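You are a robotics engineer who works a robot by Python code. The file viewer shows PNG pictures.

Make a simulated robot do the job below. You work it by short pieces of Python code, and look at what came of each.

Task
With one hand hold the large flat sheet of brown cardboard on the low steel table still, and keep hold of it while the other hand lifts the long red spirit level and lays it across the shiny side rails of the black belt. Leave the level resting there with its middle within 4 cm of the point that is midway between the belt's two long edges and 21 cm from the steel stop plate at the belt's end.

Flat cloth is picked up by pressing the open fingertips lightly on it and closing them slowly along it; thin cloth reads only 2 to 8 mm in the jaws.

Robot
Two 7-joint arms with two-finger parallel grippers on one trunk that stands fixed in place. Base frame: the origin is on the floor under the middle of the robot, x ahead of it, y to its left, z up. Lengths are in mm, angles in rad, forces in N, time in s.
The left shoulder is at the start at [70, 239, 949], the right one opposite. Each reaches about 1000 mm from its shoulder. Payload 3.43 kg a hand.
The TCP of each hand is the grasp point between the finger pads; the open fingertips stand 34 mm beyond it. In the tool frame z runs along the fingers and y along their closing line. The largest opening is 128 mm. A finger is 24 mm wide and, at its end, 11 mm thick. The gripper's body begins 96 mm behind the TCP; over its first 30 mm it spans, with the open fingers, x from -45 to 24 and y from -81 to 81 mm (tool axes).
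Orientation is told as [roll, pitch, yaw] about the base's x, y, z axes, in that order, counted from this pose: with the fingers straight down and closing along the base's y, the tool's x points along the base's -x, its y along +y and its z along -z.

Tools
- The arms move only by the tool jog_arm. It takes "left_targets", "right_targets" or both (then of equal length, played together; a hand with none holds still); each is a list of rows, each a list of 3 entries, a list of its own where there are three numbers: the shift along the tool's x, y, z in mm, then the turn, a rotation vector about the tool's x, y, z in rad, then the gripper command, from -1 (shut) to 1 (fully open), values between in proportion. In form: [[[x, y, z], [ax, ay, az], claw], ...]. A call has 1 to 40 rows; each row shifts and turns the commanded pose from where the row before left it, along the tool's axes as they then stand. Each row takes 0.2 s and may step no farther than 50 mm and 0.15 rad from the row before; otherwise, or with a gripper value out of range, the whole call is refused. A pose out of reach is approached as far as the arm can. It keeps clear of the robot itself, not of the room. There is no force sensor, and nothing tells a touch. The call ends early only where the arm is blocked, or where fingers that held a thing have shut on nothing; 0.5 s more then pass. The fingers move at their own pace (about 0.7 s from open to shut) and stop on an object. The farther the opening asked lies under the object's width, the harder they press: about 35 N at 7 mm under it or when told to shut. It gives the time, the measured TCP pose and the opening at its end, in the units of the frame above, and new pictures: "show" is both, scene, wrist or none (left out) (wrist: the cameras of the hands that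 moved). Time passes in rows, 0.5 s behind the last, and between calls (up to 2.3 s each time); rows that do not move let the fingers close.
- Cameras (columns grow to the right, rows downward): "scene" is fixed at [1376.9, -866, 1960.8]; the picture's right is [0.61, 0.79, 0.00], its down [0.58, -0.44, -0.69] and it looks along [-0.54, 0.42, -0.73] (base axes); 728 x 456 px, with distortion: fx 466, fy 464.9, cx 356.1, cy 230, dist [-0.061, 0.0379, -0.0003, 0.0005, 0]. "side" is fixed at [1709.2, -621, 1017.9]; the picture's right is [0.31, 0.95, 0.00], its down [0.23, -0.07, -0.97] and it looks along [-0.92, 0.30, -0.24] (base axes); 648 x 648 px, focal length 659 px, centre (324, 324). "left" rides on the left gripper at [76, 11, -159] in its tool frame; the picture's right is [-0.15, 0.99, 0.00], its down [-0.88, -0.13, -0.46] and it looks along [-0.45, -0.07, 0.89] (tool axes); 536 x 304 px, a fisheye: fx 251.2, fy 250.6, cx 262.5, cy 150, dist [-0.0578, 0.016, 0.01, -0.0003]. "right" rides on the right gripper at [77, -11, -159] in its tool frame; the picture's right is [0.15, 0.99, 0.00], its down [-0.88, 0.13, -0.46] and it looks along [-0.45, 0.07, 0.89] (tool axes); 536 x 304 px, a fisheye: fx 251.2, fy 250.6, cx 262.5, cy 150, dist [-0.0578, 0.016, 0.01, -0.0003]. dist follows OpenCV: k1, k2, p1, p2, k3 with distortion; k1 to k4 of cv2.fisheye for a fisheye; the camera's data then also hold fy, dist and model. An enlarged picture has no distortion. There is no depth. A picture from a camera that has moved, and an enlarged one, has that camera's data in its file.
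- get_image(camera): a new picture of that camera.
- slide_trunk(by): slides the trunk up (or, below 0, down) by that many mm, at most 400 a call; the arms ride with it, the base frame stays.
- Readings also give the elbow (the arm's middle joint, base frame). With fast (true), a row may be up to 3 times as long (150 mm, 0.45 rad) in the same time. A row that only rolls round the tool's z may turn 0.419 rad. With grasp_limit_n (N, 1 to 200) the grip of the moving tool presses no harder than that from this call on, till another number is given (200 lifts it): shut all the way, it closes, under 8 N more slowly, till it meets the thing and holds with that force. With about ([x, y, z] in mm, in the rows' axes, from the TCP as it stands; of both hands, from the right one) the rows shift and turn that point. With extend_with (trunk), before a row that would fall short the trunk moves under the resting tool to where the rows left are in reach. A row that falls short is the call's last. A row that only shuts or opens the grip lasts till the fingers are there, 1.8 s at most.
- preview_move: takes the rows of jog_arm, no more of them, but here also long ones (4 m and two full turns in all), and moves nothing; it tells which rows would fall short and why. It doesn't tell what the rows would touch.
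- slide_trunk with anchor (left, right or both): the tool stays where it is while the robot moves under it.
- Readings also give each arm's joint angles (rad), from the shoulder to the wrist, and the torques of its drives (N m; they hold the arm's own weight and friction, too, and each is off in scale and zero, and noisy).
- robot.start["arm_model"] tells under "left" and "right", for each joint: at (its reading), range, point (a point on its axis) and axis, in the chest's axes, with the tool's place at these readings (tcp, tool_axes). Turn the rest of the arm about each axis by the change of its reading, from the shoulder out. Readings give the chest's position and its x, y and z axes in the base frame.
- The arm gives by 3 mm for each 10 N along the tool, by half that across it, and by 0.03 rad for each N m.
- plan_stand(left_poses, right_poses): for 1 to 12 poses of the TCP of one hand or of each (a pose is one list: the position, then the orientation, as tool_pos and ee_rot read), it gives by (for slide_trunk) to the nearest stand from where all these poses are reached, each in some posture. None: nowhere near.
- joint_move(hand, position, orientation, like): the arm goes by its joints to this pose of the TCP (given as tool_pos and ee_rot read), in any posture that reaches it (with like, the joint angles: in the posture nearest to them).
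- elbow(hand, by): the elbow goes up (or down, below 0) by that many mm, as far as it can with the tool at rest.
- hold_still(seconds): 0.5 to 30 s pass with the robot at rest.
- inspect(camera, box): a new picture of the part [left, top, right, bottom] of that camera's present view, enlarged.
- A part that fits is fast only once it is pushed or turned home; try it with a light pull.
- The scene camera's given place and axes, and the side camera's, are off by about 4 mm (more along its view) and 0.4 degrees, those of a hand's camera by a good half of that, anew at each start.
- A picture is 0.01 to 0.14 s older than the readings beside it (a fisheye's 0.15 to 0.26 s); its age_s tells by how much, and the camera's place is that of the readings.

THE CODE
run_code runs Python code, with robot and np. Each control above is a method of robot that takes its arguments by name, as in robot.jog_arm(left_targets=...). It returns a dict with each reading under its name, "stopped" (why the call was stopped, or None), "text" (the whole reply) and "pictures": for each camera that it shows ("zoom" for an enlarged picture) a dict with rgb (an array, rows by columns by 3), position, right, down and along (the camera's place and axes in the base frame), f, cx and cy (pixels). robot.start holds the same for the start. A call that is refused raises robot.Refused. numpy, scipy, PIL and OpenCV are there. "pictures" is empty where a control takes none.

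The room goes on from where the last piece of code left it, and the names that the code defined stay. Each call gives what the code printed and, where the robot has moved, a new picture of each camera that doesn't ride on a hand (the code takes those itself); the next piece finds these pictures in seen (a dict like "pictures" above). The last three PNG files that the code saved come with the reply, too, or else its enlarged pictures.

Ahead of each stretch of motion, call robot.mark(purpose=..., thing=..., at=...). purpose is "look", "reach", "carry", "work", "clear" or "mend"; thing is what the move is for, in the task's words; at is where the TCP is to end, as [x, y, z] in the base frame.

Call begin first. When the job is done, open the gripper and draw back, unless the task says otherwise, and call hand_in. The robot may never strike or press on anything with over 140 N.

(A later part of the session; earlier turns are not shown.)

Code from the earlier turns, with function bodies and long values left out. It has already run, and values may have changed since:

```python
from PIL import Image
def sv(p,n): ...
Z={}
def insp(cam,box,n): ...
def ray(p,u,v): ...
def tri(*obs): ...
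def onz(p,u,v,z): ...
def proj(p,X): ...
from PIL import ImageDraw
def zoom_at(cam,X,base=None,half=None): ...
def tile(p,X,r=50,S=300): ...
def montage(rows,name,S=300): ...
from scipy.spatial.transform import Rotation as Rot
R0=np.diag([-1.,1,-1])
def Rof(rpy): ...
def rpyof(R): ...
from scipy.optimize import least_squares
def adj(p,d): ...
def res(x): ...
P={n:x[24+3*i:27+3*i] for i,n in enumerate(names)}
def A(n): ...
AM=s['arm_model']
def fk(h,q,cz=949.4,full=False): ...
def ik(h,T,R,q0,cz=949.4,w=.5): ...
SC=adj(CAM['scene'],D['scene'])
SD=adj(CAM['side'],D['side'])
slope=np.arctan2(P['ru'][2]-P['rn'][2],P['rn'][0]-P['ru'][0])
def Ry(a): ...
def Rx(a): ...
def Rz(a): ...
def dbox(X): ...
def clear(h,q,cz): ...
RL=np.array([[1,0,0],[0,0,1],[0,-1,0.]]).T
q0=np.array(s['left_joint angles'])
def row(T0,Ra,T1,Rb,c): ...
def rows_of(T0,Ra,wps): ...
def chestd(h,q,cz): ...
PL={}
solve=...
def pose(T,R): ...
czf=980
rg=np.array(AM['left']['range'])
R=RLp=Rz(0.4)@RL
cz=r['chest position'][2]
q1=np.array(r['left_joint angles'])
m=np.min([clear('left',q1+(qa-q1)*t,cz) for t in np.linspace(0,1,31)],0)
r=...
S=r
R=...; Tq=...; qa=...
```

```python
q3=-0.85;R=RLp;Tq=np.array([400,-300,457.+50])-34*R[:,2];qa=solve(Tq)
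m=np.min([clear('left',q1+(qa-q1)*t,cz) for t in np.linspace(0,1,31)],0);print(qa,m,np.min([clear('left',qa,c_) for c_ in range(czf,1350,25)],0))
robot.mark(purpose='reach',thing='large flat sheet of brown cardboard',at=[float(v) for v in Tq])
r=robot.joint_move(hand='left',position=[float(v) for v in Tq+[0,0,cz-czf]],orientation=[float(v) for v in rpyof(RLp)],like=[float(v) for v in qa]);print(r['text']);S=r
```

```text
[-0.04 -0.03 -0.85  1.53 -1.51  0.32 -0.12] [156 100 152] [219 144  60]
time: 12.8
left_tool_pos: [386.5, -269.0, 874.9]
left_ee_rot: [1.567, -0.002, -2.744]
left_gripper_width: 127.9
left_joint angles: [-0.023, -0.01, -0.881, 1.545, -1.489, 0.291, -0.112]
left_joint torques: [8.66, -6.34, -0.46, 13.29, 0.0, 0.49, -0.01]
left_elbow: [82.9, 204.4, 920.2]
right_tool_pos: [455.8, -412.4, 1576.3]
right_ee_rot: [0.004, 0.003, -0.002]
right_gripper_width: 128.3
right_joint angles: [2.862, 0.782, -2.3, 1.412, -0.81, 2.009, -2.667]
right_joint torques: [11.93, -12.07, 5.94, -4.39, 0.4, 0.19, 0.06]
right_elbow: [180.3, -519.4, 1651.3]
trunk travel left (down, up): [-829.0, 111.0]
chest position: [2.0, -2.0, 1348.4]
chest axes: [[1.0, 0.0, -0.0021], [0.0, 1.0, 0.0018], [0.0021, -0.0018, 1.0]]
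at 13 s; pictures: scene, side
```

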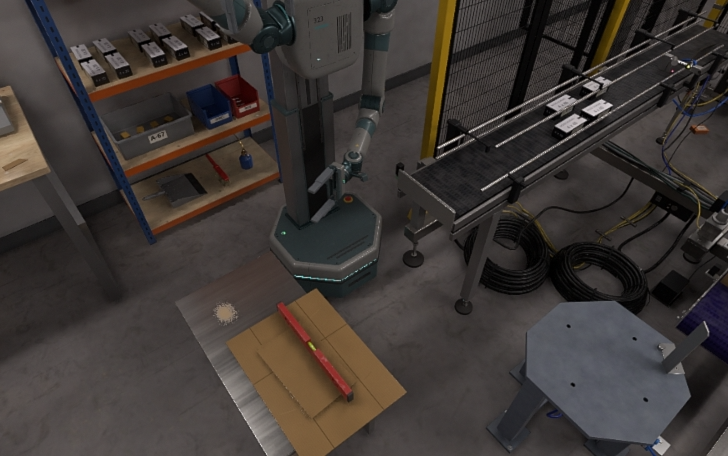

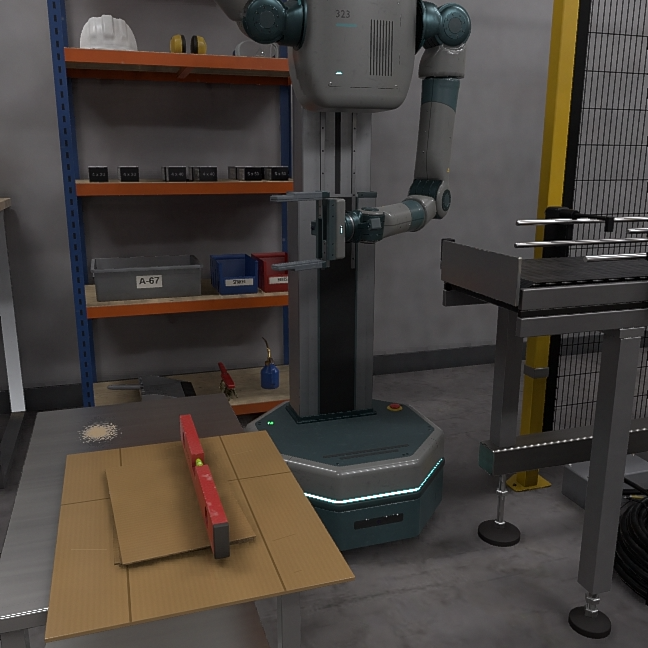

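```python
cz=S['chest position'][2]
for c_ in(950,980,1010):
 for g in(30,35):
  for y in(282,290):
    o=np.array([0,0,cz-c_]);Rg=Ry(-np.radians(g))@R0;Rp=Ry(slope)@Rg
    w=[(o+[620,-499,620],Rg,0),(o+[651,-499,510],Rg,0),(o+[651,-499,620],Rg,0),(o+[620,-300,900],Rg,0),(o+[570,0,990],Rp,0),(o+[552,200,970],Rp,0),(o+[552,y,930],Rp,0),(o+[552,y,905],Rp,0)]
    print(c_,g,y,robot.preview_move(right_targets=rows_of(S['right_tool_pos'],Rof(S['right_ee_rot']),w))['text'])
```

```text
950 30 282 right hand would fall short: row 7 (row 7: the arm would meet the robot's body; short by 15.0 mm and 0.0 rad; another posture of the arm reaches the last pose; with extend_with the robot looks for a place from which the rows are in reach)
950 30 290 right hand would fall short: row 7, 8 (row 7: the arm would meet the robot's body; short by 24.0 mm and 0.0 rad; the last pose is in reach with the trunk moved by 50.0 mm; with extend_with the robot looks for a place from which the rows are in reach)
950 35 282 right hand would fall short: row 7 (row 7: the arm would meet the robot's body; short by 10.0 mm and 0.0 rad; another posture of the arm reaches the last pose; with extend_with the robot looks for a place from which the rows are in reach)
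950 35 290 right hand would fall short: row 7, 8 (row 7: the arm would meet the robot's body; short by 21.0 mm and 0.0 rad; another posture of the arm reaches the last pose; with extend_with the robot looks for a place from which the rows are in reach)
980 30 282 right hand would fall short: row 7 (row 7: the arm would meet the robot's body; short by 12.0 mm and 0.0 rad; another posture of the arm reaches the last pose; with extend_with the robot looks for a place from which the rows are in reach)
980 30 290 right hand would fall short: row 7 (row 7: the arm would meet the robot's body; short by 20.0 mm and 0.0 rad; another posture of the arm reaches the last pose; with extend_with the robot looks for a place from which the rows are in reach)
980 35 282 right hand would fall short: row 7 (row 7: the arm would meet the robot's body; short by 9.0 mm and 0.0 rad; another posture of the arm reaches the last pose; with extend_with the robot looks for a place from which the rows are in reach)
980 35 290 right hand would fall short: row 7 (row 7: the arm would meet the robot's body; short by 17.0 mm and 0.0 rad; another posture of the arm reaches the last pose; with extend_with the robot looks for a place from which the rows are in reach)
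1010 30 282 every row is in reach
1010 30 290 right hand would fall short: row 7 (row 7: the arm would meet the robot's body; short by 13.0 mm and 0.0 rad; another posture of the arm reaches the last pose; with extend_with the robot looks for a place from which the rows are in reach)
1010 35 282 every row is in reach
1010 35 290 right hand would fall short: row 7 (row 7: the arm would meet the robot's body; short by 11.0 mm and 0.0 rad; another posture of the arm reaches the last pose; with extend_with the robot looks for a place from which the rows are in reach)
at 13 s; pictures: scene, side
```

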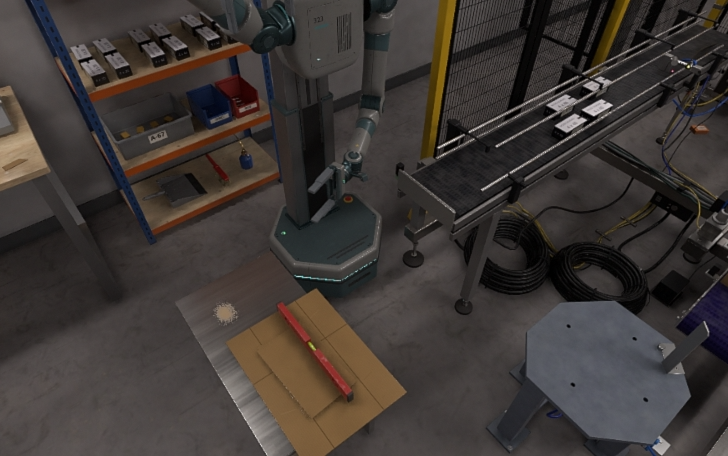

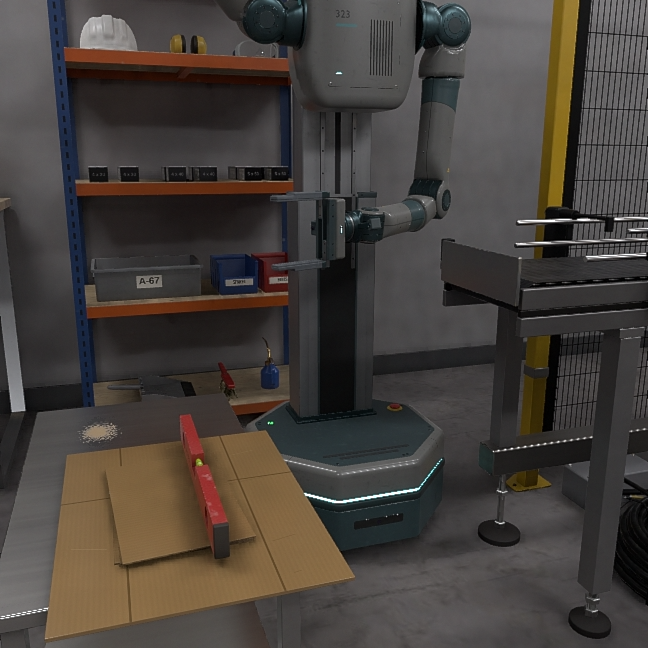

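```python
for c_ in(1000,1020,1040,1060,1080):
  o=np.array([0,0,cz-c_]);Tp=np.array([462,-357,457.])-34*RLp[:,2]
  print('LEFT',c_,robot.preview_move(left_targets=rows_of(S['left_tool_pos'],Rof(S['left_ee_rot']),[(o+Tp,RLp,0)]))['text'][:130],ik('left',Tp,RLp,np.array(S['left_joint angles']),c_))
  for g,psi in((30,0),(35,0),(35,4),(40,4)):
    y=335;Rg=Ry(-np.radians(g))@R0;Rp=Ry(slope)@Rz(np.radians(psi))@Rg
    w=[(o+[620,-499,620],Rg,0),(o+[651,-499,510],Rg,0),(o+[651,-499,620],Rg,0),(o+[620,-300,900],Rg,0),(o+[570,0,990],Rp,0),(o+[545,200,970],Rp,0),(o+[545,y,910],Rp,0)]
    print('  ',g,psi,robot.preview_move(right_targets=rows_of(S['right_tool_pos'],Rof(S['right_ee_rot']),w))['text'][:125])
```

```text
LEFT 1000 every row is in reach (array([ 0.07, -0.31, -0.58,  0.99, -1.22,  0.58, -0.66]), np.float64(0.0037757672954308276))
   30 0 right hand would fall short: row 7 (row 7: the arm would meet the robot's body; short by 62.0 mm and 0.0 rad; no clear postur
   35 0 right hand would fall short: row 7 (row 7: the arm would meet the robot's body; short by 62.0 mm and 0.0 rad; no clear postur
   35 4 right hand would fall short: row 7 (row 7: the arm would meet the robot's body; short by 49.0 mm and 0.0 rad; no clear postur
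   40 4 right hand would fall short: row 7 (row 7: the arm would meet the robot's body; short by 45.0 mm and 0.0 rad; no clear postur
LEFT 1020 every row is in reach (array([ 0.1 , -0.33, -0.54,  0.87, -1.15,  0.63, -0.78]), np.float64(0.005334480990830822))
   30 0 right hand would fall short: row 7 (row 7: the arm would meet the robot's body; short by 62.0 mm and 0.0 rad; no clear postur
   35 0 right hand would fall short: row 7 (row 7: the arm would meet the robot's body; short by 57.0 mm and 0.0 rad; no clear postur
   35 4 right hand would fall short: row 7 (row 7: the arm would meet the robot's body; short by 45.0 mm and 0.0 rad; no clear postur
   40 4 right hand would fall short: row 7 (row 7: joint 2 at its end (1 is at the shoulder); short by 36.0 mm and 0.0 rad; no clear 
LEFT 1040 left hand would fall short: row 1 (row 1: the arm would meet the robot's body; short by 12.0 mm and 0.0 rad; the last pose is in r (array([ 0.13, -0.36, -0.48,  0.74, -1.1 ,  0.69, -0.89]), np.float64(0.006608614459356756))
   30 0 right hand would fall short: row 7 (row 7: the arm would meet the robot's body; short by 60.0 mm and 0.0 rad; no clear postur
   35 0 right hand would fall short: row 7 (row 7: the arm would meet the robot's body; short by 54.0 mm and 0.0 rad; no clear postur
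   35 4 right hand would fall short: row 7 (row 7: the arm would meet the robot's body; short by 42.0 mm and 0.0 rad; no clear postur
   40 4 right hand would fall short: row 7 (row 7: joint 2 at its end (1 is at the shoulder); short by 31.0 mm and 0.0 rad; no clear 
LEFT 1060 left hand would fall short: row 1 (row 1: the arm would meet the robot's body; short by 19.0 mm and 0.0 rad; the last pose is in r (array([ 0.21, -0.36, -0.56,  0.57, -0.86,  0.73, -1.07]), np.float64(0.021272047126215374))
   30 0 right hand would fall short: row 7 (row 7: the arm would meet the robot's body; short by 52.0 mm and 0.0 rad; no clear postur
   35 0 right hand would fall short: row 7 (row 7: the arm would meet the robot's body; short by 54.0 mm and 0.0 rad; no clear postur
   35 4 right hand would fall short: row 7 (row 7: the arm would meet the robot's body; short by 43.0 mm and 0.0 rad; no clear postur
   40 4 right hand would fall short: row 7 (row 7: joint 2 at its end (1 is at the shoulder); short by 29.0 mm and 0.0 rad; no clear 
LEFT 1080 left hand would fall short: row 1 (row 1: the arm would meet the robot's body; short by 43.0 mm and 0.0 rad; the last pose is in r (array([ 0.38, -0.4 , -0.97,  0.19, -0.2 ,  0.87, -1.34]), np.float64(1.3599620075409933))
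   30 0 right hand would fall short: row 7 (row 7: joint 2 at its end (1 is at the shoulder); short by 50.0 mm and 0.0 rad; no clear 
   35 0 right hand would fall short: row 7 (row 7: joint 2 at its end (1 is at the shoulder); short by 39.0 mm and 0.0 rad; no clear 
   35 4 right hand would fall short: row 7 (row 7: joint 2 at its end (1 is at the shoulder); short by 37.0 mm and 0.0 rad; no clear 
   40 4 right hand would fall short: row 7 (row 7: joint 2 at its end (1 is at the shoulder); short by 29.0 mm and 0.0 rad; no clear
at 13 s; pictures: scene, side
```

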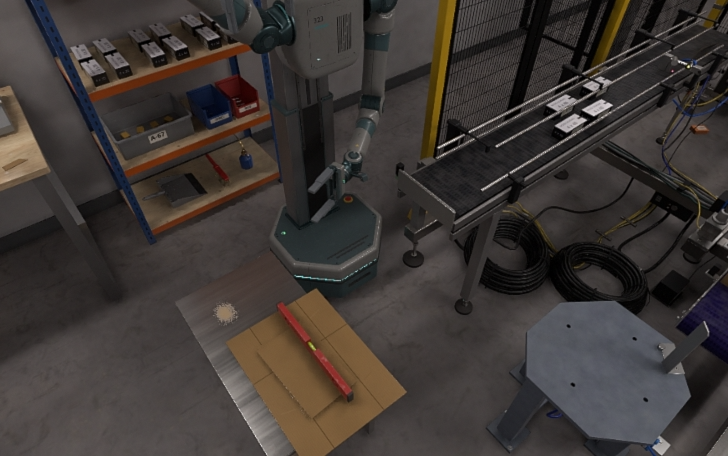

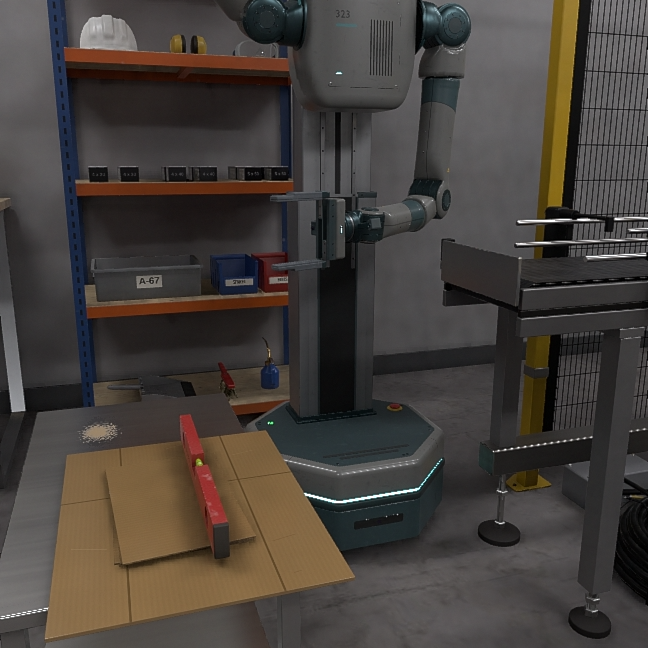

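```python
czf=1005
robot.mark(purpose='reach',thing='large flat sheet of brown cardboard',at=[386.,-269.,532.])
S=robot.slide_trunk(by=float(czf-cz));print(S['text'])
L=robot.get_image(camera='left')['pictures']['left'];Z['l_1']=L
Image.fromarray(L['rgb']).resize((1072,608),Image.LANCZOS).save('l_1.png')
```

```text
time: 17.7
left_tool_pos: [385.6, -269.1, 532.0]
left_ee_rot: [1.57, -0.001, -2.744]
left_gripper_width: 127.9
left_joint angles: [-0.03, -0.017, -0.869, 1.545, -1.504, 0.304, -0.106]
left_joint torques: [7.92, -7.26, -0.4, 12.63, 0.17, 0.61, -0.13]
left_elbow: [78.8, 206.2, 576.7]
right_tool_pos: [456.0, -412.0, 1234.5]
right_ee_rot: [0.004, 0.003, -0.002]
right_gripper_width: 128.3
right_joint angles: [2.859, 0.784, -2.293, 1.41, -0.813, 2.014, -2.667]
right_joint torques: [11.34, -11.7, 5.84, -3.76, 0.26, 0.16, -0.06]
right_elbow: [179.8, -523.2, 1309.4]
trunk travel left (down, up): [-486.0, 454.0]
chest position: [2.0, -1.6, 1005.5]
chest axes: [[1.0, 0.0, -0.0021], [0.0, 1.0, 0.0018], [0.0021, -0.0018, 1.0]]
at 18 s; pictures: scene, side, l_1.png
```

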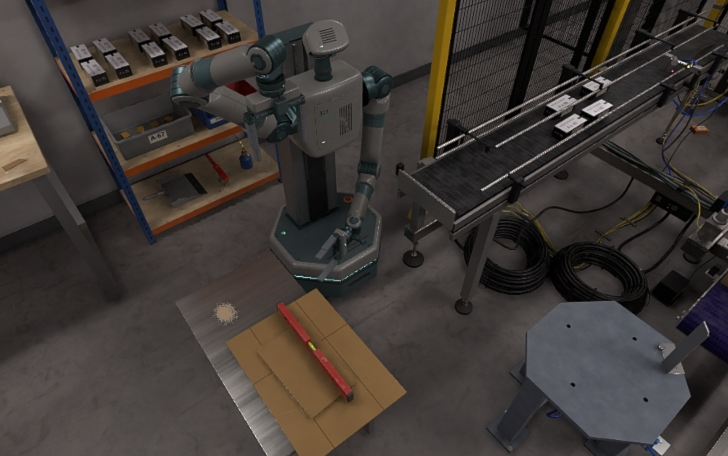

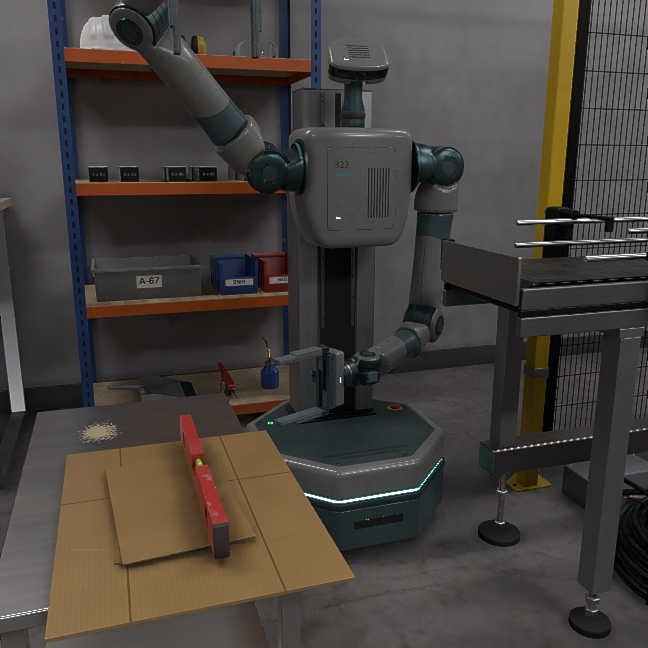

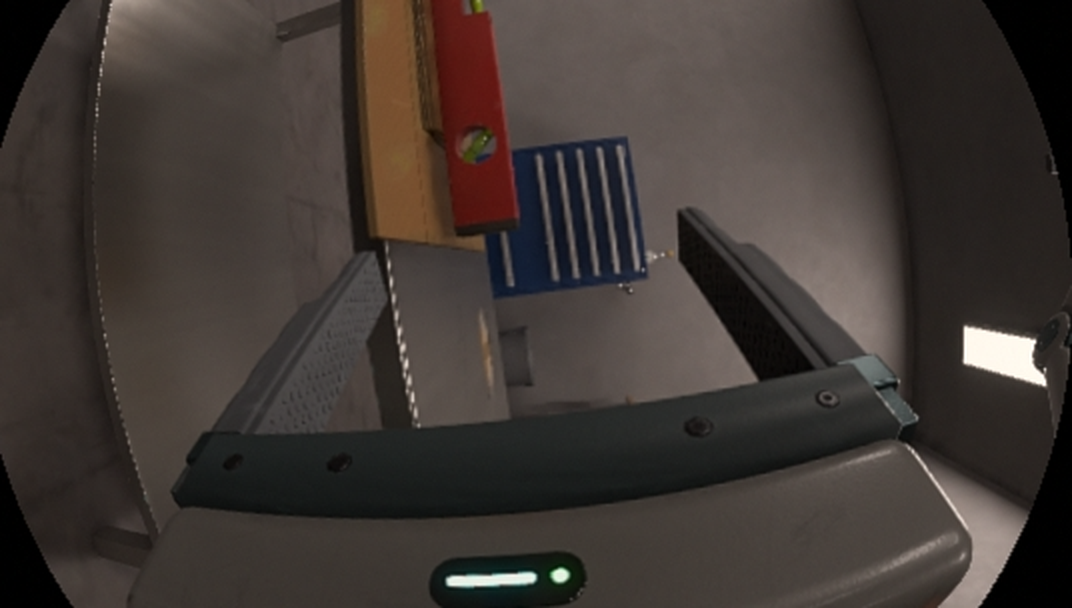

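```python
def TR(h,S_=None):
    S_=S_ or S;return np.array(S_[h+'_tool_pos']),Rof(S_[h+'_ee_rot'])
def overlay(n,lines,p=None,g=0.7):
    p=p or Z[n];im=Image.fromarray((255*(Z[n]['rgb']/255)**g).astype('uint8'));d=ImageDraw.Draw(im)
    for ln in lines: d.line([tuple(proj(p,X)) for X in ln],fill=(0,255,0))
    im.save(n+'.png')
def tips(h):
    T,R=TR(h);w=S[h+'_gripper_width']/2
    return [[T+R@np.array([a,sg*b,34]) for a,b in((-12,w),(12,w),(12,w+11),(-12,w+11),(-12,w))] for sg in(-1,1)]
def insp(cam,box,n):
    Z[n]=robot.inspect(camera=cam,box=box)['pictures']['zoom'];sv(Z[n],n+'.png');return Z[n]
sheet=[[P['c3'],P['c1'],P['c1']+[150,0,0]]]
insp('left',[150,90,250,160],'l_2');overlay('l_2',tips('left')+sheet)
insp('left',[300,80,400,150],'l_3');overlay('l_3',tips('left'))
insp('side',[225,340,333,448],'sd_2');overlay('sd_2',tips('left')+sheet,A('sd_2'))
print(Z['l_2']['f'],Z['l_3']['f'])
```

```text
1193.6 1084.6
at 18 s; pictures: l_2.png, l_3.png, sd_2.png
```

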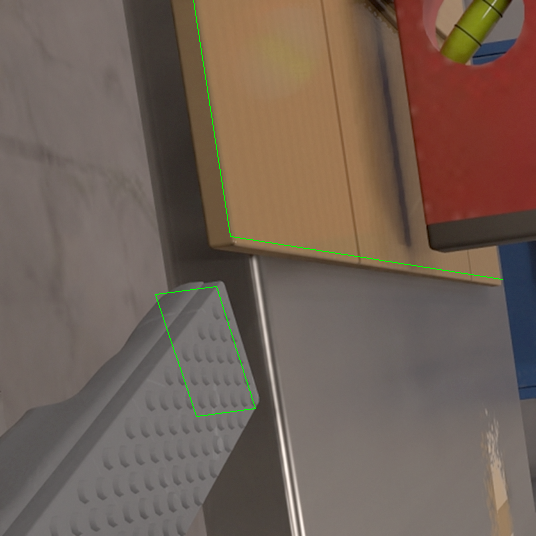

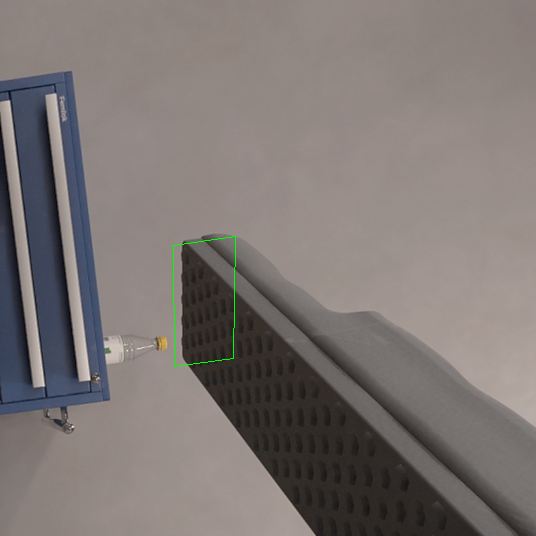

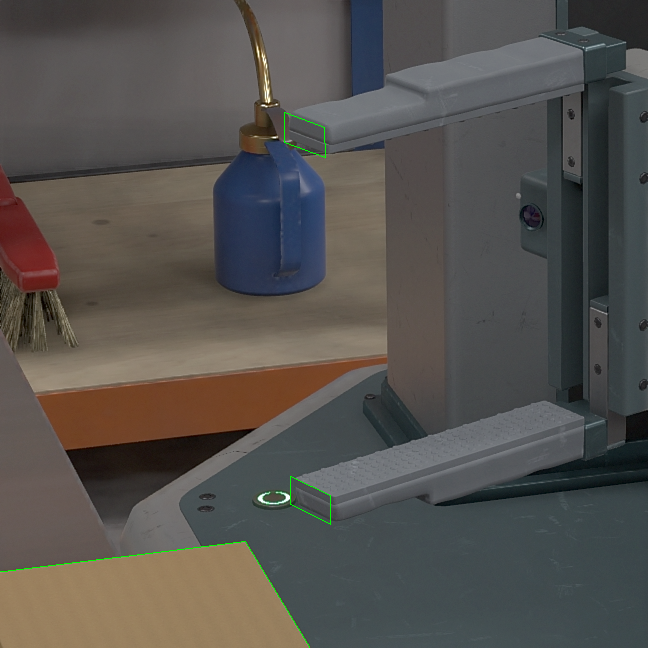

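```python
from scipy.interpolate import PchipInterpolator
def claw(w): return float(np.clip(w/64-1,-1,1))
def path(h,wps,n,w0=None):
    T0,Ra=TR(h);w0=S[h+'_gripper_width'] if w0 is None else w0
    V=[np.r_[T0,0,0,0,w0]]+[np.r_[T,Rot.from_matrix(R@Ra.T).as_rotvec(),w] for T,R,w in wps];V=np.array(V,float)
    d=np.maximum(np.linalg.norm(np.diff(V[:,:3],axis=0),axis=1),330*np.linalg.norm(np.diff(V[:,3:6],axis=0),axis=1))
    u=np.r_[0,np.cumsum(d)];f=PchipInterpolator(u/u[-1],V)
    k=np.arange(n)+.5;v=np.minimum(1,np.minimum(k/2.5,(n-k)/3.5));t=np.cumsum(v)/v.sum()
    W=[(x[:3],Rot.from_rotvec(x[3:6]).as_matrix()@Ra,claw(x[6])) for x in f(np.clip(t,0,1))]
    rows=rows_of(T0,Ra,W)
    print('max step',round(max(np.linalg.norm(r[0]) for r in rows),1),round(max(np.linalg.norm(r[1]) for r in rows),3))
    return rows,W
Tp=np.array([462,-357,456.3])-34*RLp[:,2]
rows,W=path('left',[([402,-272,485],RLp,70),([420,-283,460],RLp,44),([436,-304,456.5],RLp,36),(Tp,RLp,30)],7)
pv=robot.preview_move(left_targets=rows)['text'];print(pv)
if pv.startswith('every'):
    robot.mark(purpose='reach',thing='large flat sheet of brown cardboard',at=[float(v) for v in Tp])
    S=robot.jog_arm(left_targets=rows);print(Tp,S['text'])
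    insp('left',[215,80,315,180],'l_4');overlay('l_4',tips('left')+sheet)
    insp('side',[215,385,323,493],'sd_3');overlay('sd_3',tips('left')+sheet,A('sd_3'))
```

```text
max step 32.6 0.001
every row is in reach
[ 448.76 -325.68  456.3 ] time: 21.9
left_tool_pos: [449.0, -325.4, 456.1]
left_ee_rot: [1.564, 0.002, -2.74]
left_gripper_width: 30.9
left_joint angles: [0.33, -0.11, -1.248, 0.972, 0.176, 0.374, -1.459]
left_joint torques: [14.62, -9.04, 1.41, 10.82, -0.11, 1.67, -0.11]
left_elbow: [215.5, 158.8, 613.3]
right_tool_pos: [456.1, -412.2, 1234.1]
right_ee_rot: [0.004, 0.003, -0.002]
right_gripper_width: 128.3
right_joint angles: [2.861, 0.785, -2.293, 1.415, -0.813, 2.011, -2.663]
right_joint torques: [12.28, -12.09, 6.0, -3.56, 0.46, 0.07, 0.07]
right_elbow: [182.5, -526.3, 1306.9]
left joints allow a turn about the tool's z of: [0.0, -5.061]
trunk travel left (down, up): [-486.0, 454.0]
chest position: [3.4, -1.2, 1005.7]
chest axes: [[1.0, 0.0, -0.0026], [0.0, 1.0, 0.0021], [0.0026, -0.0021, 1.0]]
at 22 s; pictures: scene, side, l_4.png, sd_3.png
```

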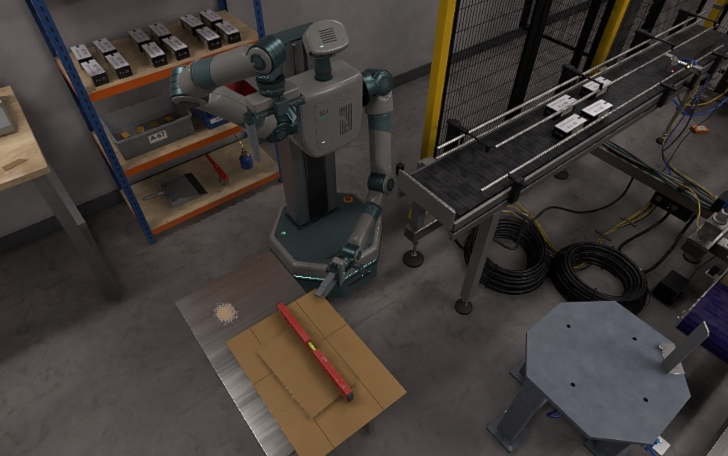

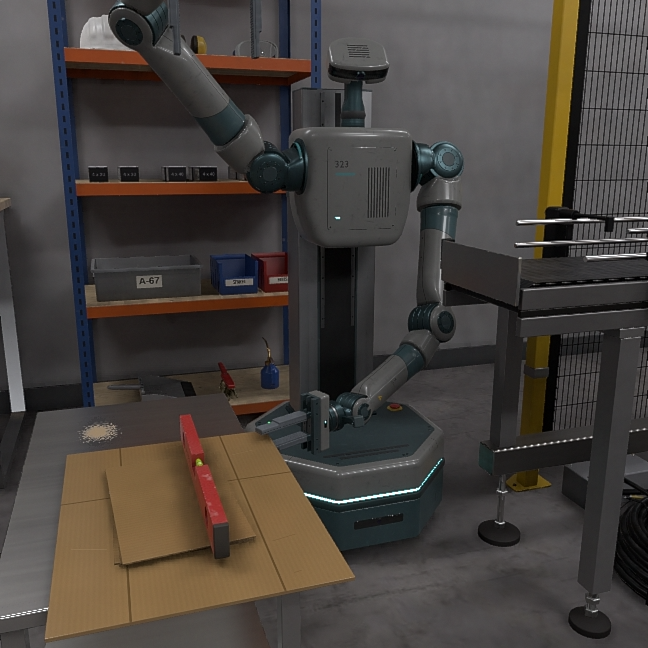

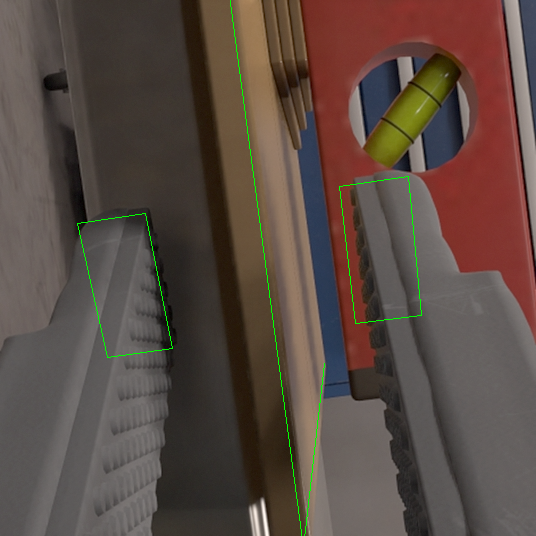

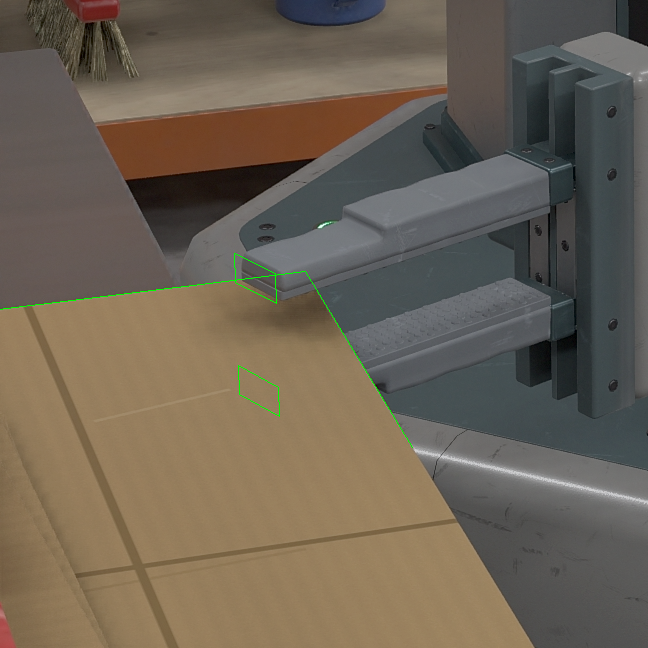

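```python
robot.mark(purpose='work',thing='large flat sheet of brown cardboard',at=[float(v) for v in Tp])
S=robot.jog_arm(left_targets=[[[0,0,0],[0,0,0],-1]],grasp_limit_n=25);print(S['text'])
insp('left',[215,80,315,180],'l_4');overlay('l_4',sheet)
sheet4=[[P[k] for k in('c1','c2','c4','c3','c1')]]
insp('side',[30,320,358,648],'sd_3');overlay('sd_3',sheet4,A('sd_3'))
```

```text
time: 23.4
left_tool_pos: [449.1, -325.8, 456.0]
left_ee_rot: [1.57, 0.0, -2.739]
left_gripper_width: 5.6
left_joint angles: [0.33, -0.112, -1.248, 0.965, 0.175, 0.38, -1.457]
left_joint torques: [13.43, -8.63, 1.85, 10.61, -0.29, 1.45, -0.24]
left_elbow: [215.6, 160.1, 611.4]
right_tool_pos: [456.1, -412.1, 1234.0]
right_ee_rot: [0.004, 0.003, -0.002]
right_gripper_width: 128.3
right_joint angles: [2.861, 0.785, -2.293, 1.415, -0.813, 2.011, -2.663]
right_joint torques: [11.7, -11.9, 6.01, -3.61, 0.3, 0.14, 0.06]
right_elbow: [182.5, -526.3, 1306.9]
left joints allow a turn about the tool's z of: [0.0, -5.061]
trunk travel left (down, up): [-486.0, 454.0]
chest position: [3.4, -1.1, 1005.8]
chest axes: [[1.0, 0.0, -0.0026], [0.0, 1.0, 0.002], [0.0026, -0.002, 1.0]]
at 23 s; pictures: scene, side, l_4.png, sd_3.png
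```

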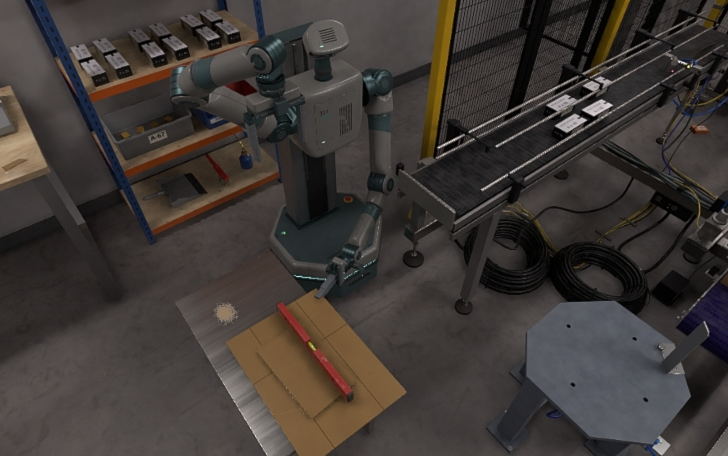

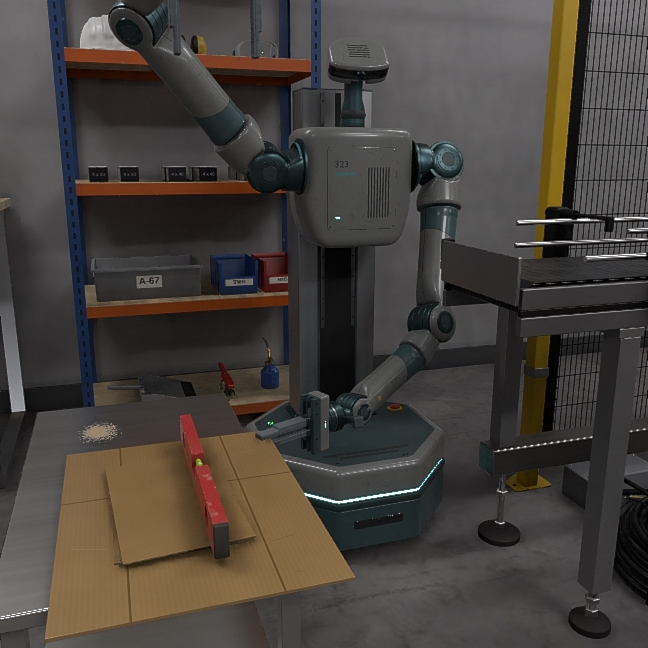

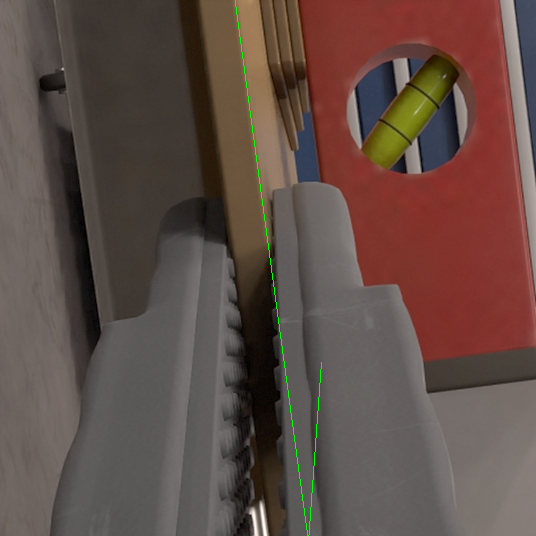

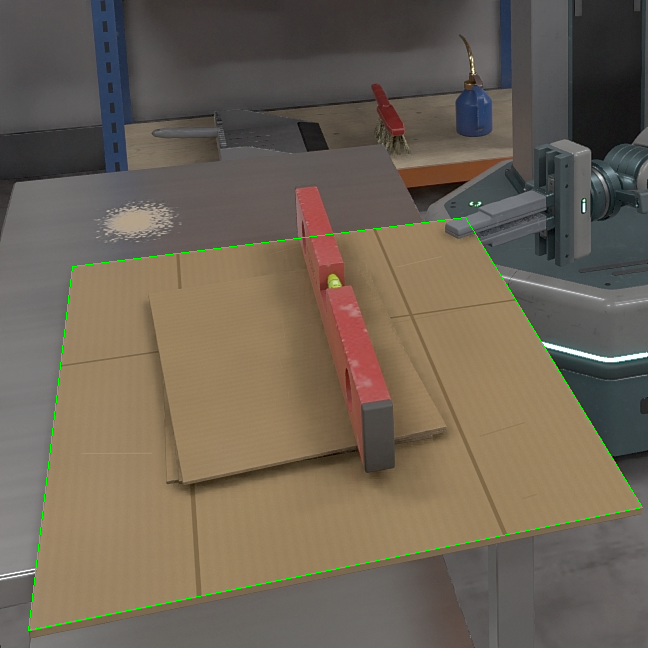

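```python
def ony(p,u,v,y):
    o,d=ray(p,u,v);return o+d*(y-o[1])/d[1]
print('sheet top',ony('l_4',247,100,-330),'lev bottom',ony('l_4',312,110,-488),'top',ony('l_4',513,80,-488),'end',ony('l_4',480,386,-499))
g=np.radians(38);Rg=Ry(-g)@R0
Tg=np.array([630,-499.3,510.]);Lc=np.array([651.7,-499.3,469.])   # bottom centre of the level
psi=np.radians(5);Mp=Ry(slope)@Rz(psi);nrm=Ry(slope)[:,2]
def place(xc,yc,up=0):
    # bottom centre on the rails' tangent plane
    a=P['ru']+6*nrm;z=a[2]-(xc-a[0])*np.tan(slope)
    return np.array([xc,yc,z+up])+Mp@(Tg-Lc)
Rp=Mp@Rg
print(place(543,290))
for yc in(284,290,296,302,340):
    w=[(Tg+[-30,0,120],Rg,0),(Tg,Rg,0),(Tg+[0,0,100],Rg,0),([640,-380,830],Rg,0),([600,-130,985],Rp,0),([545,130,1000],Rp,0),(place(543,yc-25,50),Rp,0),(place(543,yc,12),Rp,0),(place(543,yc),Rp,0)]
    print(yc,robot.preview_move(right_targets=rows_of(*TR('right'),w))['text'][:150])
rows,W=path('right',[([530,-465,900],Ry(-g*.6)@R0,90),(Tg+[-25,0,110],Rg,62),(Tg,Rg,56)],22)
print(robot.preview_move(right_targets=rows)['text'])
```

```text
sheet top [ 484.71 -330.    459.11] lev bottom [ 502.75 -488.    468.74] top [ 502.88 -488.    521.13] end [ 424.17 -499.    504.14]
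[530.22 288.11 912.7 ]
284 every row is in reach
290 every row is in reach
296 every row is in reach
302 right hand would fall short: row 8 (row 8: the arm would meet the robot's body; short by 12.0 mm and 0.0 rad; another posture of the arm reaches the l
340 right hand would fall short: row 7, 8, 9 (row 7: the arm would meet the robot's body; short by 22.0 mm and 0.0 rad; no clear posture reaches the last 
max step 39.5 0.049
every row is in reach
at 23 s; pictures: scene, side
```

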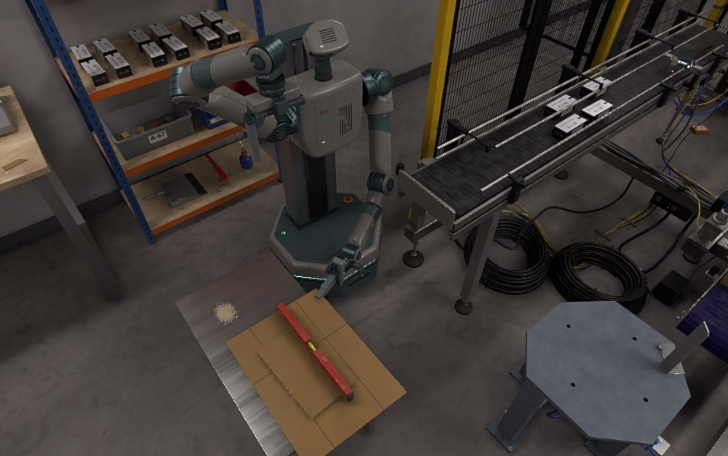

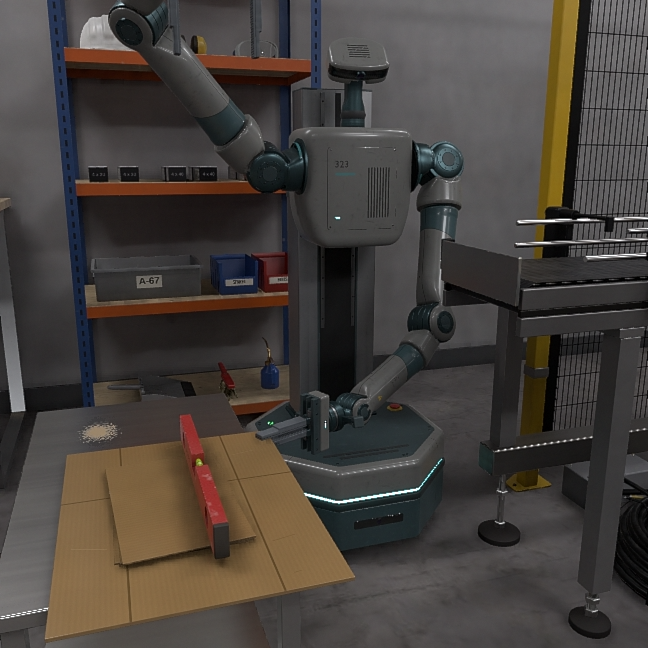

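```python
Tg=np.array([630,-499.3,508.5]);Lc=np.array([651.,-499.3,468.])
rows,W=path('right',[([530,-465,900],Ry(-g*.6)@R0,90),(Tg+[-25,0,110],Rg,62),(Tg,Rg,56)],22)
robot.mark(purpose='reach',thing='long red spirit level',at=[float(v) for v in Tg])
S=robot.jog_arm(right_targets=rows,show='wrist');print(S['text'])
Image.fromarray(S['pictures']['right']['rgb']).resize((1072,608),Image.LANCZOS).save('r_1.png')
insp('side',[110,380,290,560],'sd_4');overlay('sd_4',tips('right')+sheet4,A('sd_4'))
insp('scene',[260,305,380,380],'sc_4');overlay('sc_4',tips('right'),A('sc_4'))
```

```text
max step 39.6 0.05
time: 28.4
left_tool_pos: [448.8, -325.5, 456.0]
left_ee_rot: [1.571, 0.0, -2.739]
left_gripper_width: 5.6
left_joint angles: [0.332, -0.108, -1.25, 0.972, 0.182, 0.379, -1.463]
left_joint torques: [13.24, -8.82, 2.57, 10.73, -0.25, 1.24, -0.32]
left_elbow: [215.8, 162.6, 610.1]
right_tool_pos: [628.8, -501.0, 508.7]
right_ee_rot: [-0.009, -0.664, 0.003]
right_gripper_width: 58.1
right_joint angles: [1.183, 1.145, -1.927, 1.628, -2.723, 0.473, -1.808]
right_joint torques: [15.14, 7.16, 7.58, 1.01, -0.04, 0.14, -0.03]
right_elbow: [253.7, -619.2, 918.2]
right joints allow a turn about the tool's z of: [6.283, -1.396]
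trunk travel left (down, up): [-486.0, 454.0]
chest position: [2.5, -2.3, 1005.9]
chest axes: [[1.0, 0.0, -0.0028], [0.0, 1.0, 0.0023], [0.0028, -0.0023, 1.0]]
at 28 s; pictures: scene, side, r_1.png, sd_4.png, sc_4.png
```

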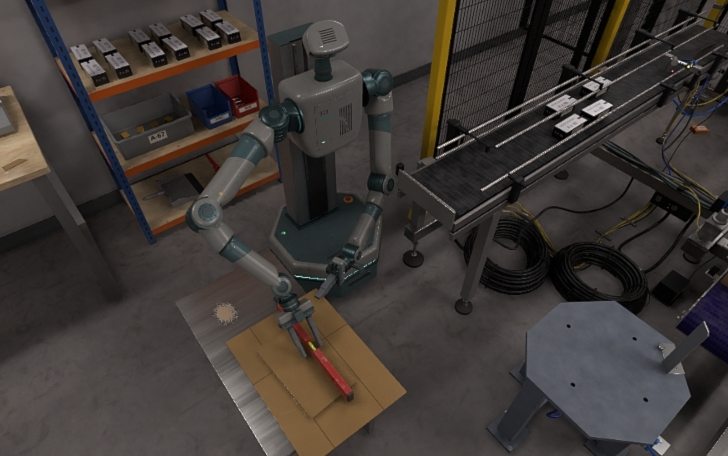

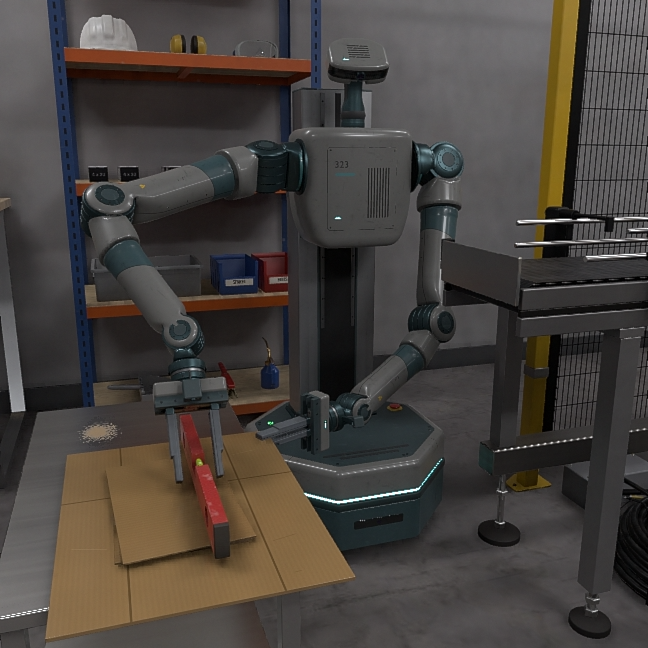

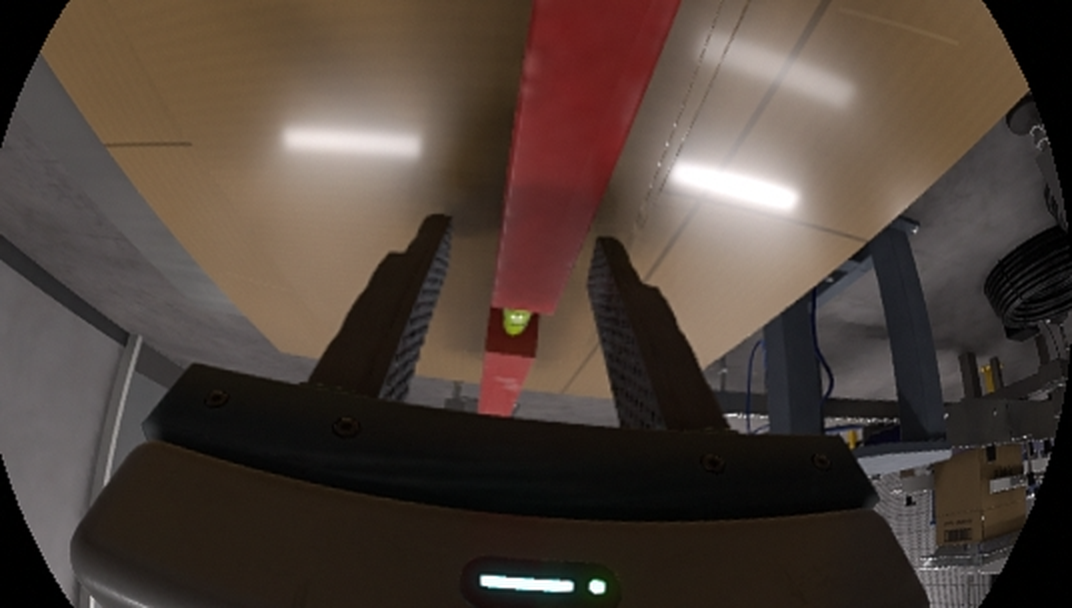

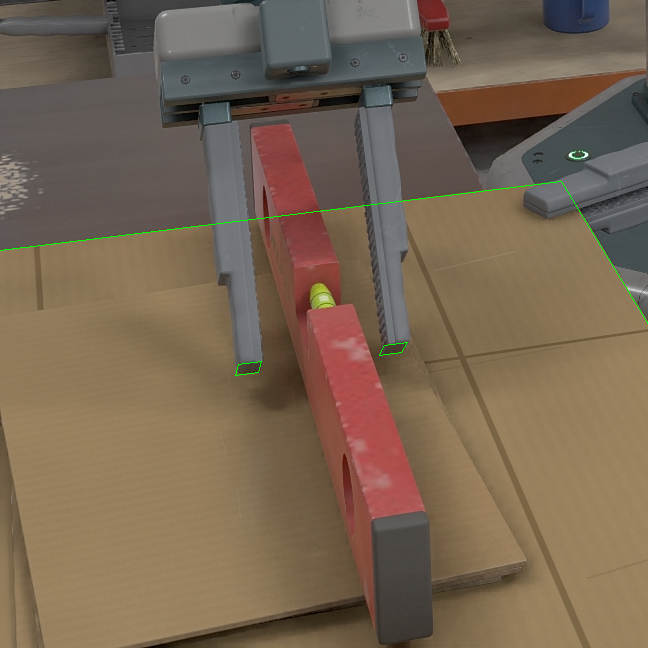

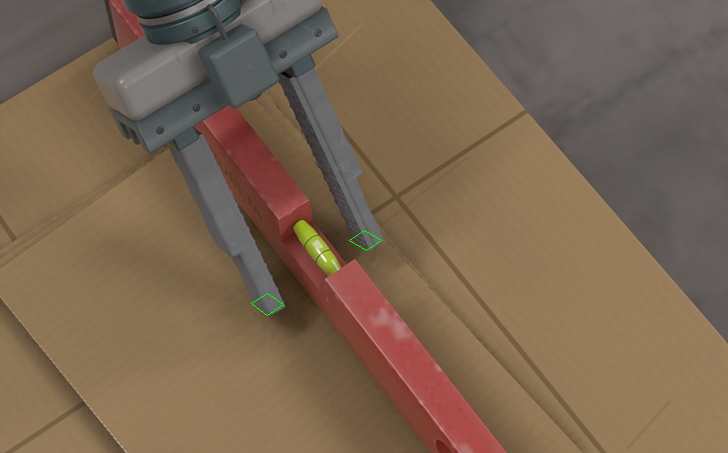

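```python
robot.mark(purpose='reach',thing='long red spirit level',at=[float(v) for v in Tg])
T,R=TR('right')
S=robot.jog_arm(right_targets=[row(T,R,T+[0,1.5,0],Rx(.005)@R,claw(40)),[[0,0,0],[0,0,0],-1]],grasp_limit_n=40);print(S['text'])
TG,RG=TR('right')
insp('side',[110,380,290,560],'sd_4');overlay('sd_4',tips('right')+sheet4,A('sd_4'))
def place(xc,yc,up=0):
    a=P['ru']+6*nrm;z=a[2]-(xc-a[0])*np.tan(slope)
    return np.array([xc,yc,z+up])+Mp@(TG-Lc)
Rp=Mp@RG
def Rmid(t): return Rot.from_rotvec(Rot.from_matrix(Mp).as_rotvec()*t).as_matrix()@RG
rows,W=path('right',[(TG+[0,0,70],RG,0),([640,-410,790],Rmid(.2),0),([610,-170,965],Rmid(.6),0),([555,110,1000],Rp,0),(place(543,250,55),Rp,0),(place(543,286,18),Rp,0)],33,w0=0)
print(robot.preview_move(right_targets=rows)['text'])
def levpts(T,R):
    M=R@RG.T;return np.array([T+M@(Lc+[a,b,c]-TG) for a in np.linspace(-227,227,60) for b in(-11,11) for c in(0,52)])
print([round(min(dbox(X) for X in levpts(T,R))) for T,R,c in W])
```

```text
time: 29.9
left_tool_pos: [448.7, -325.6, 456.0]
left_ee_rot: [1.571, 0.0, -2.739]
left_gripper_width: 5.6
left_joint angles: [0.33, -0.108, -1.25, 0.974, 0.182, 0.377, -1.463]
left_joint torques: [14.35, -7.79, 1.52, 10.47, -0.19, 1.33, 0.01]
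left_elbow: [215.8, 162.6, 610.1]
right_tool_pos: [630.6, -499.0, 508.3]
right_ee_rot: [0.006, -0.664, -0.001]
right_gripper_width: 21.9
right_joint angles: [1.182, 1.147, -1.925, 1.632, -2.719, 0.469, -1.805]
right_joint torques: [17.69, 8.34, 9.55, 1.38, -0.29, -0.08, 0.16]
right_elbow: [254.6, -617.8, 918.5]
right joints allow a turn about the tool's z of: [6.283, -1.396]
trunk travel left (down, up): [-486.0, 454.0]
chest position: [2.8, -2.6, 1005.8]
chest axes: [[1.0, 0.0, -0.0031], [0.0, 1.0, 0.0026], [0.0031, -0.0026, 1.0]]
max step 38.8 0.015
every row is in reach
[15, 37, 73, 108, 142, 176, 208, 239, 266, 291, 315, 339, 362, 360, 328, 297, 266, 235, 204, 172, 141, 112, 87, 74, 73, 72, 67, 58, 46, 32, 15, 3, 0]
at 30 s; pictures: scene, side, sd_4.png
```

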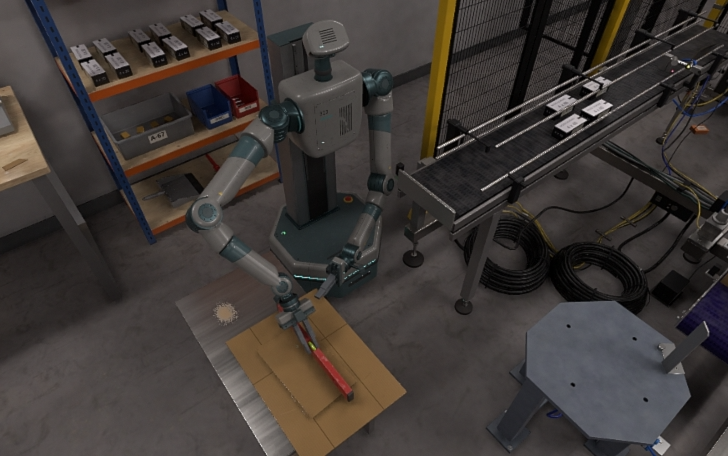

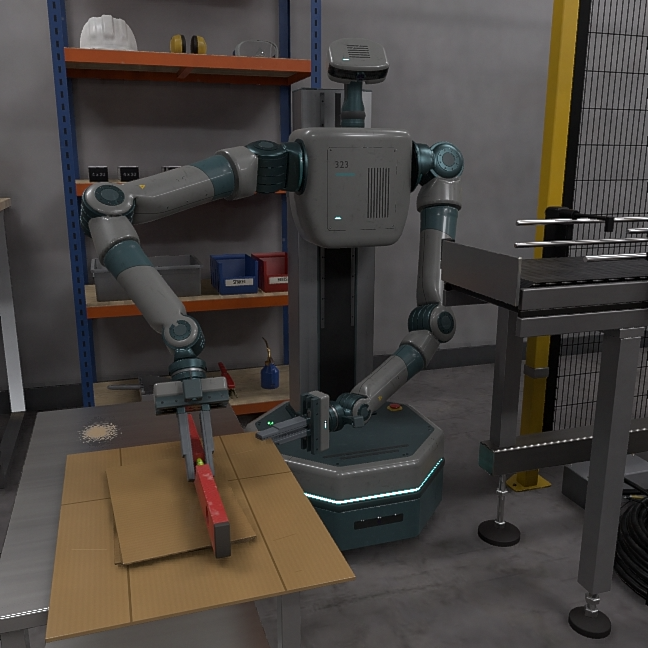

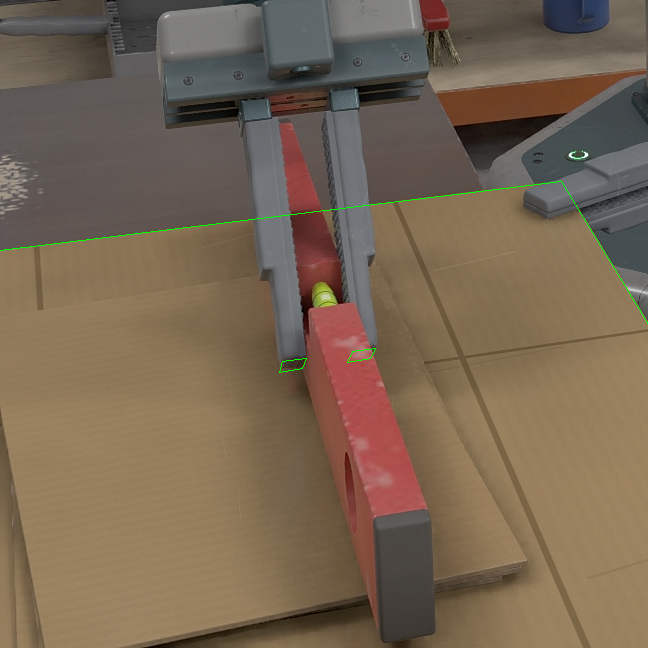

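```python
ft=tri((A('sc_belt2'),322,387),(A('sd_belt'),293,369));print('frame top',ft)
assert ft[0][2]<815
robot.mark(purpose='carry',thing='long red spirit level',at=[float(v) for v in place(543,288)])
S=robot.jog_arm(right_targets=rows,show='wrist');print(W[-1][0],rpyof(Rp),S['text'])
Image.fromarray(S['pictures']['right']['rgb']).resize((1072,608),Image.LANCZOS).save('r_1.png')
def levbox(T,R):
    M=R@RG.T;f=lambda a,b,c:T+M@(Lc+[a,b,c]-TG)
    return [[f(-226,b,0),f(226,b,0),f(226,b,52),f(-226,b,52),f(-226,b,0)] for b in(-11,)]+[[f(226,-11,0),f(226,11,0),f(226,11,52),f(226,-11,52)]]
insp('side',[480,145,630,295],'sd_5');overlay('sd_5',levbox(*TR('right')),A('sd_5'))
insp('scene',[390,120,540,214],'sc_5');overlay('sc_5',levbox(*TR('right')),A('sc_5'))
```

```text
frame top (array([699.85,  91.31, 792.09]), array([0.59, 0.59]))
[531.32 284.52 929.75] [ 0.03 -0.46  0.08] time: 37.8
left_tool_pos: [448.9, -325.1, 456.2]
left_ee_rot: [1.57, 0.0, -2.74]
left_gripper_width: 5.6
left_joint angles: [0.332, -0.11, -1.251, 0.97, 0.182, 0.375, -1.463]
left_joint torques: [14.46, -8.72, 2.02, 11.82, -0.17, 1.94, -0.02]
left_elbow: [219.4, 162.0, 609.4]
right_tool_pos: [530.9, 285.7, 929.4]
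right_ee_rot: [0.026, -0.46, 0.075]
right_gripper_width: 21.9
right_joint angles: [2.025, -0.342, -1.658, 1.374, -1.567, 1.428, -1.496]
right_joint torques: [22.12, 9.35, 8.37, -3.4, -0.6, 0.18, 0.07]
right_elbow: [423.9, -65.7, 1174.3]
right joints allow a turn about the tool's z of: [4.363, -1.396]
trunk travel left (down, up): [-486.0, 454.0]
chest position: [4.3, 1.8, 1004.8]
chest axes: [[1.0, 0.0, -0.0036], [0.0, 1.0, -0.0006], [0.0036, 0.0006, 1.0]]
at 38 s; pictures: scene, side, r_1.png, sd_5.png, sc_5.png
```

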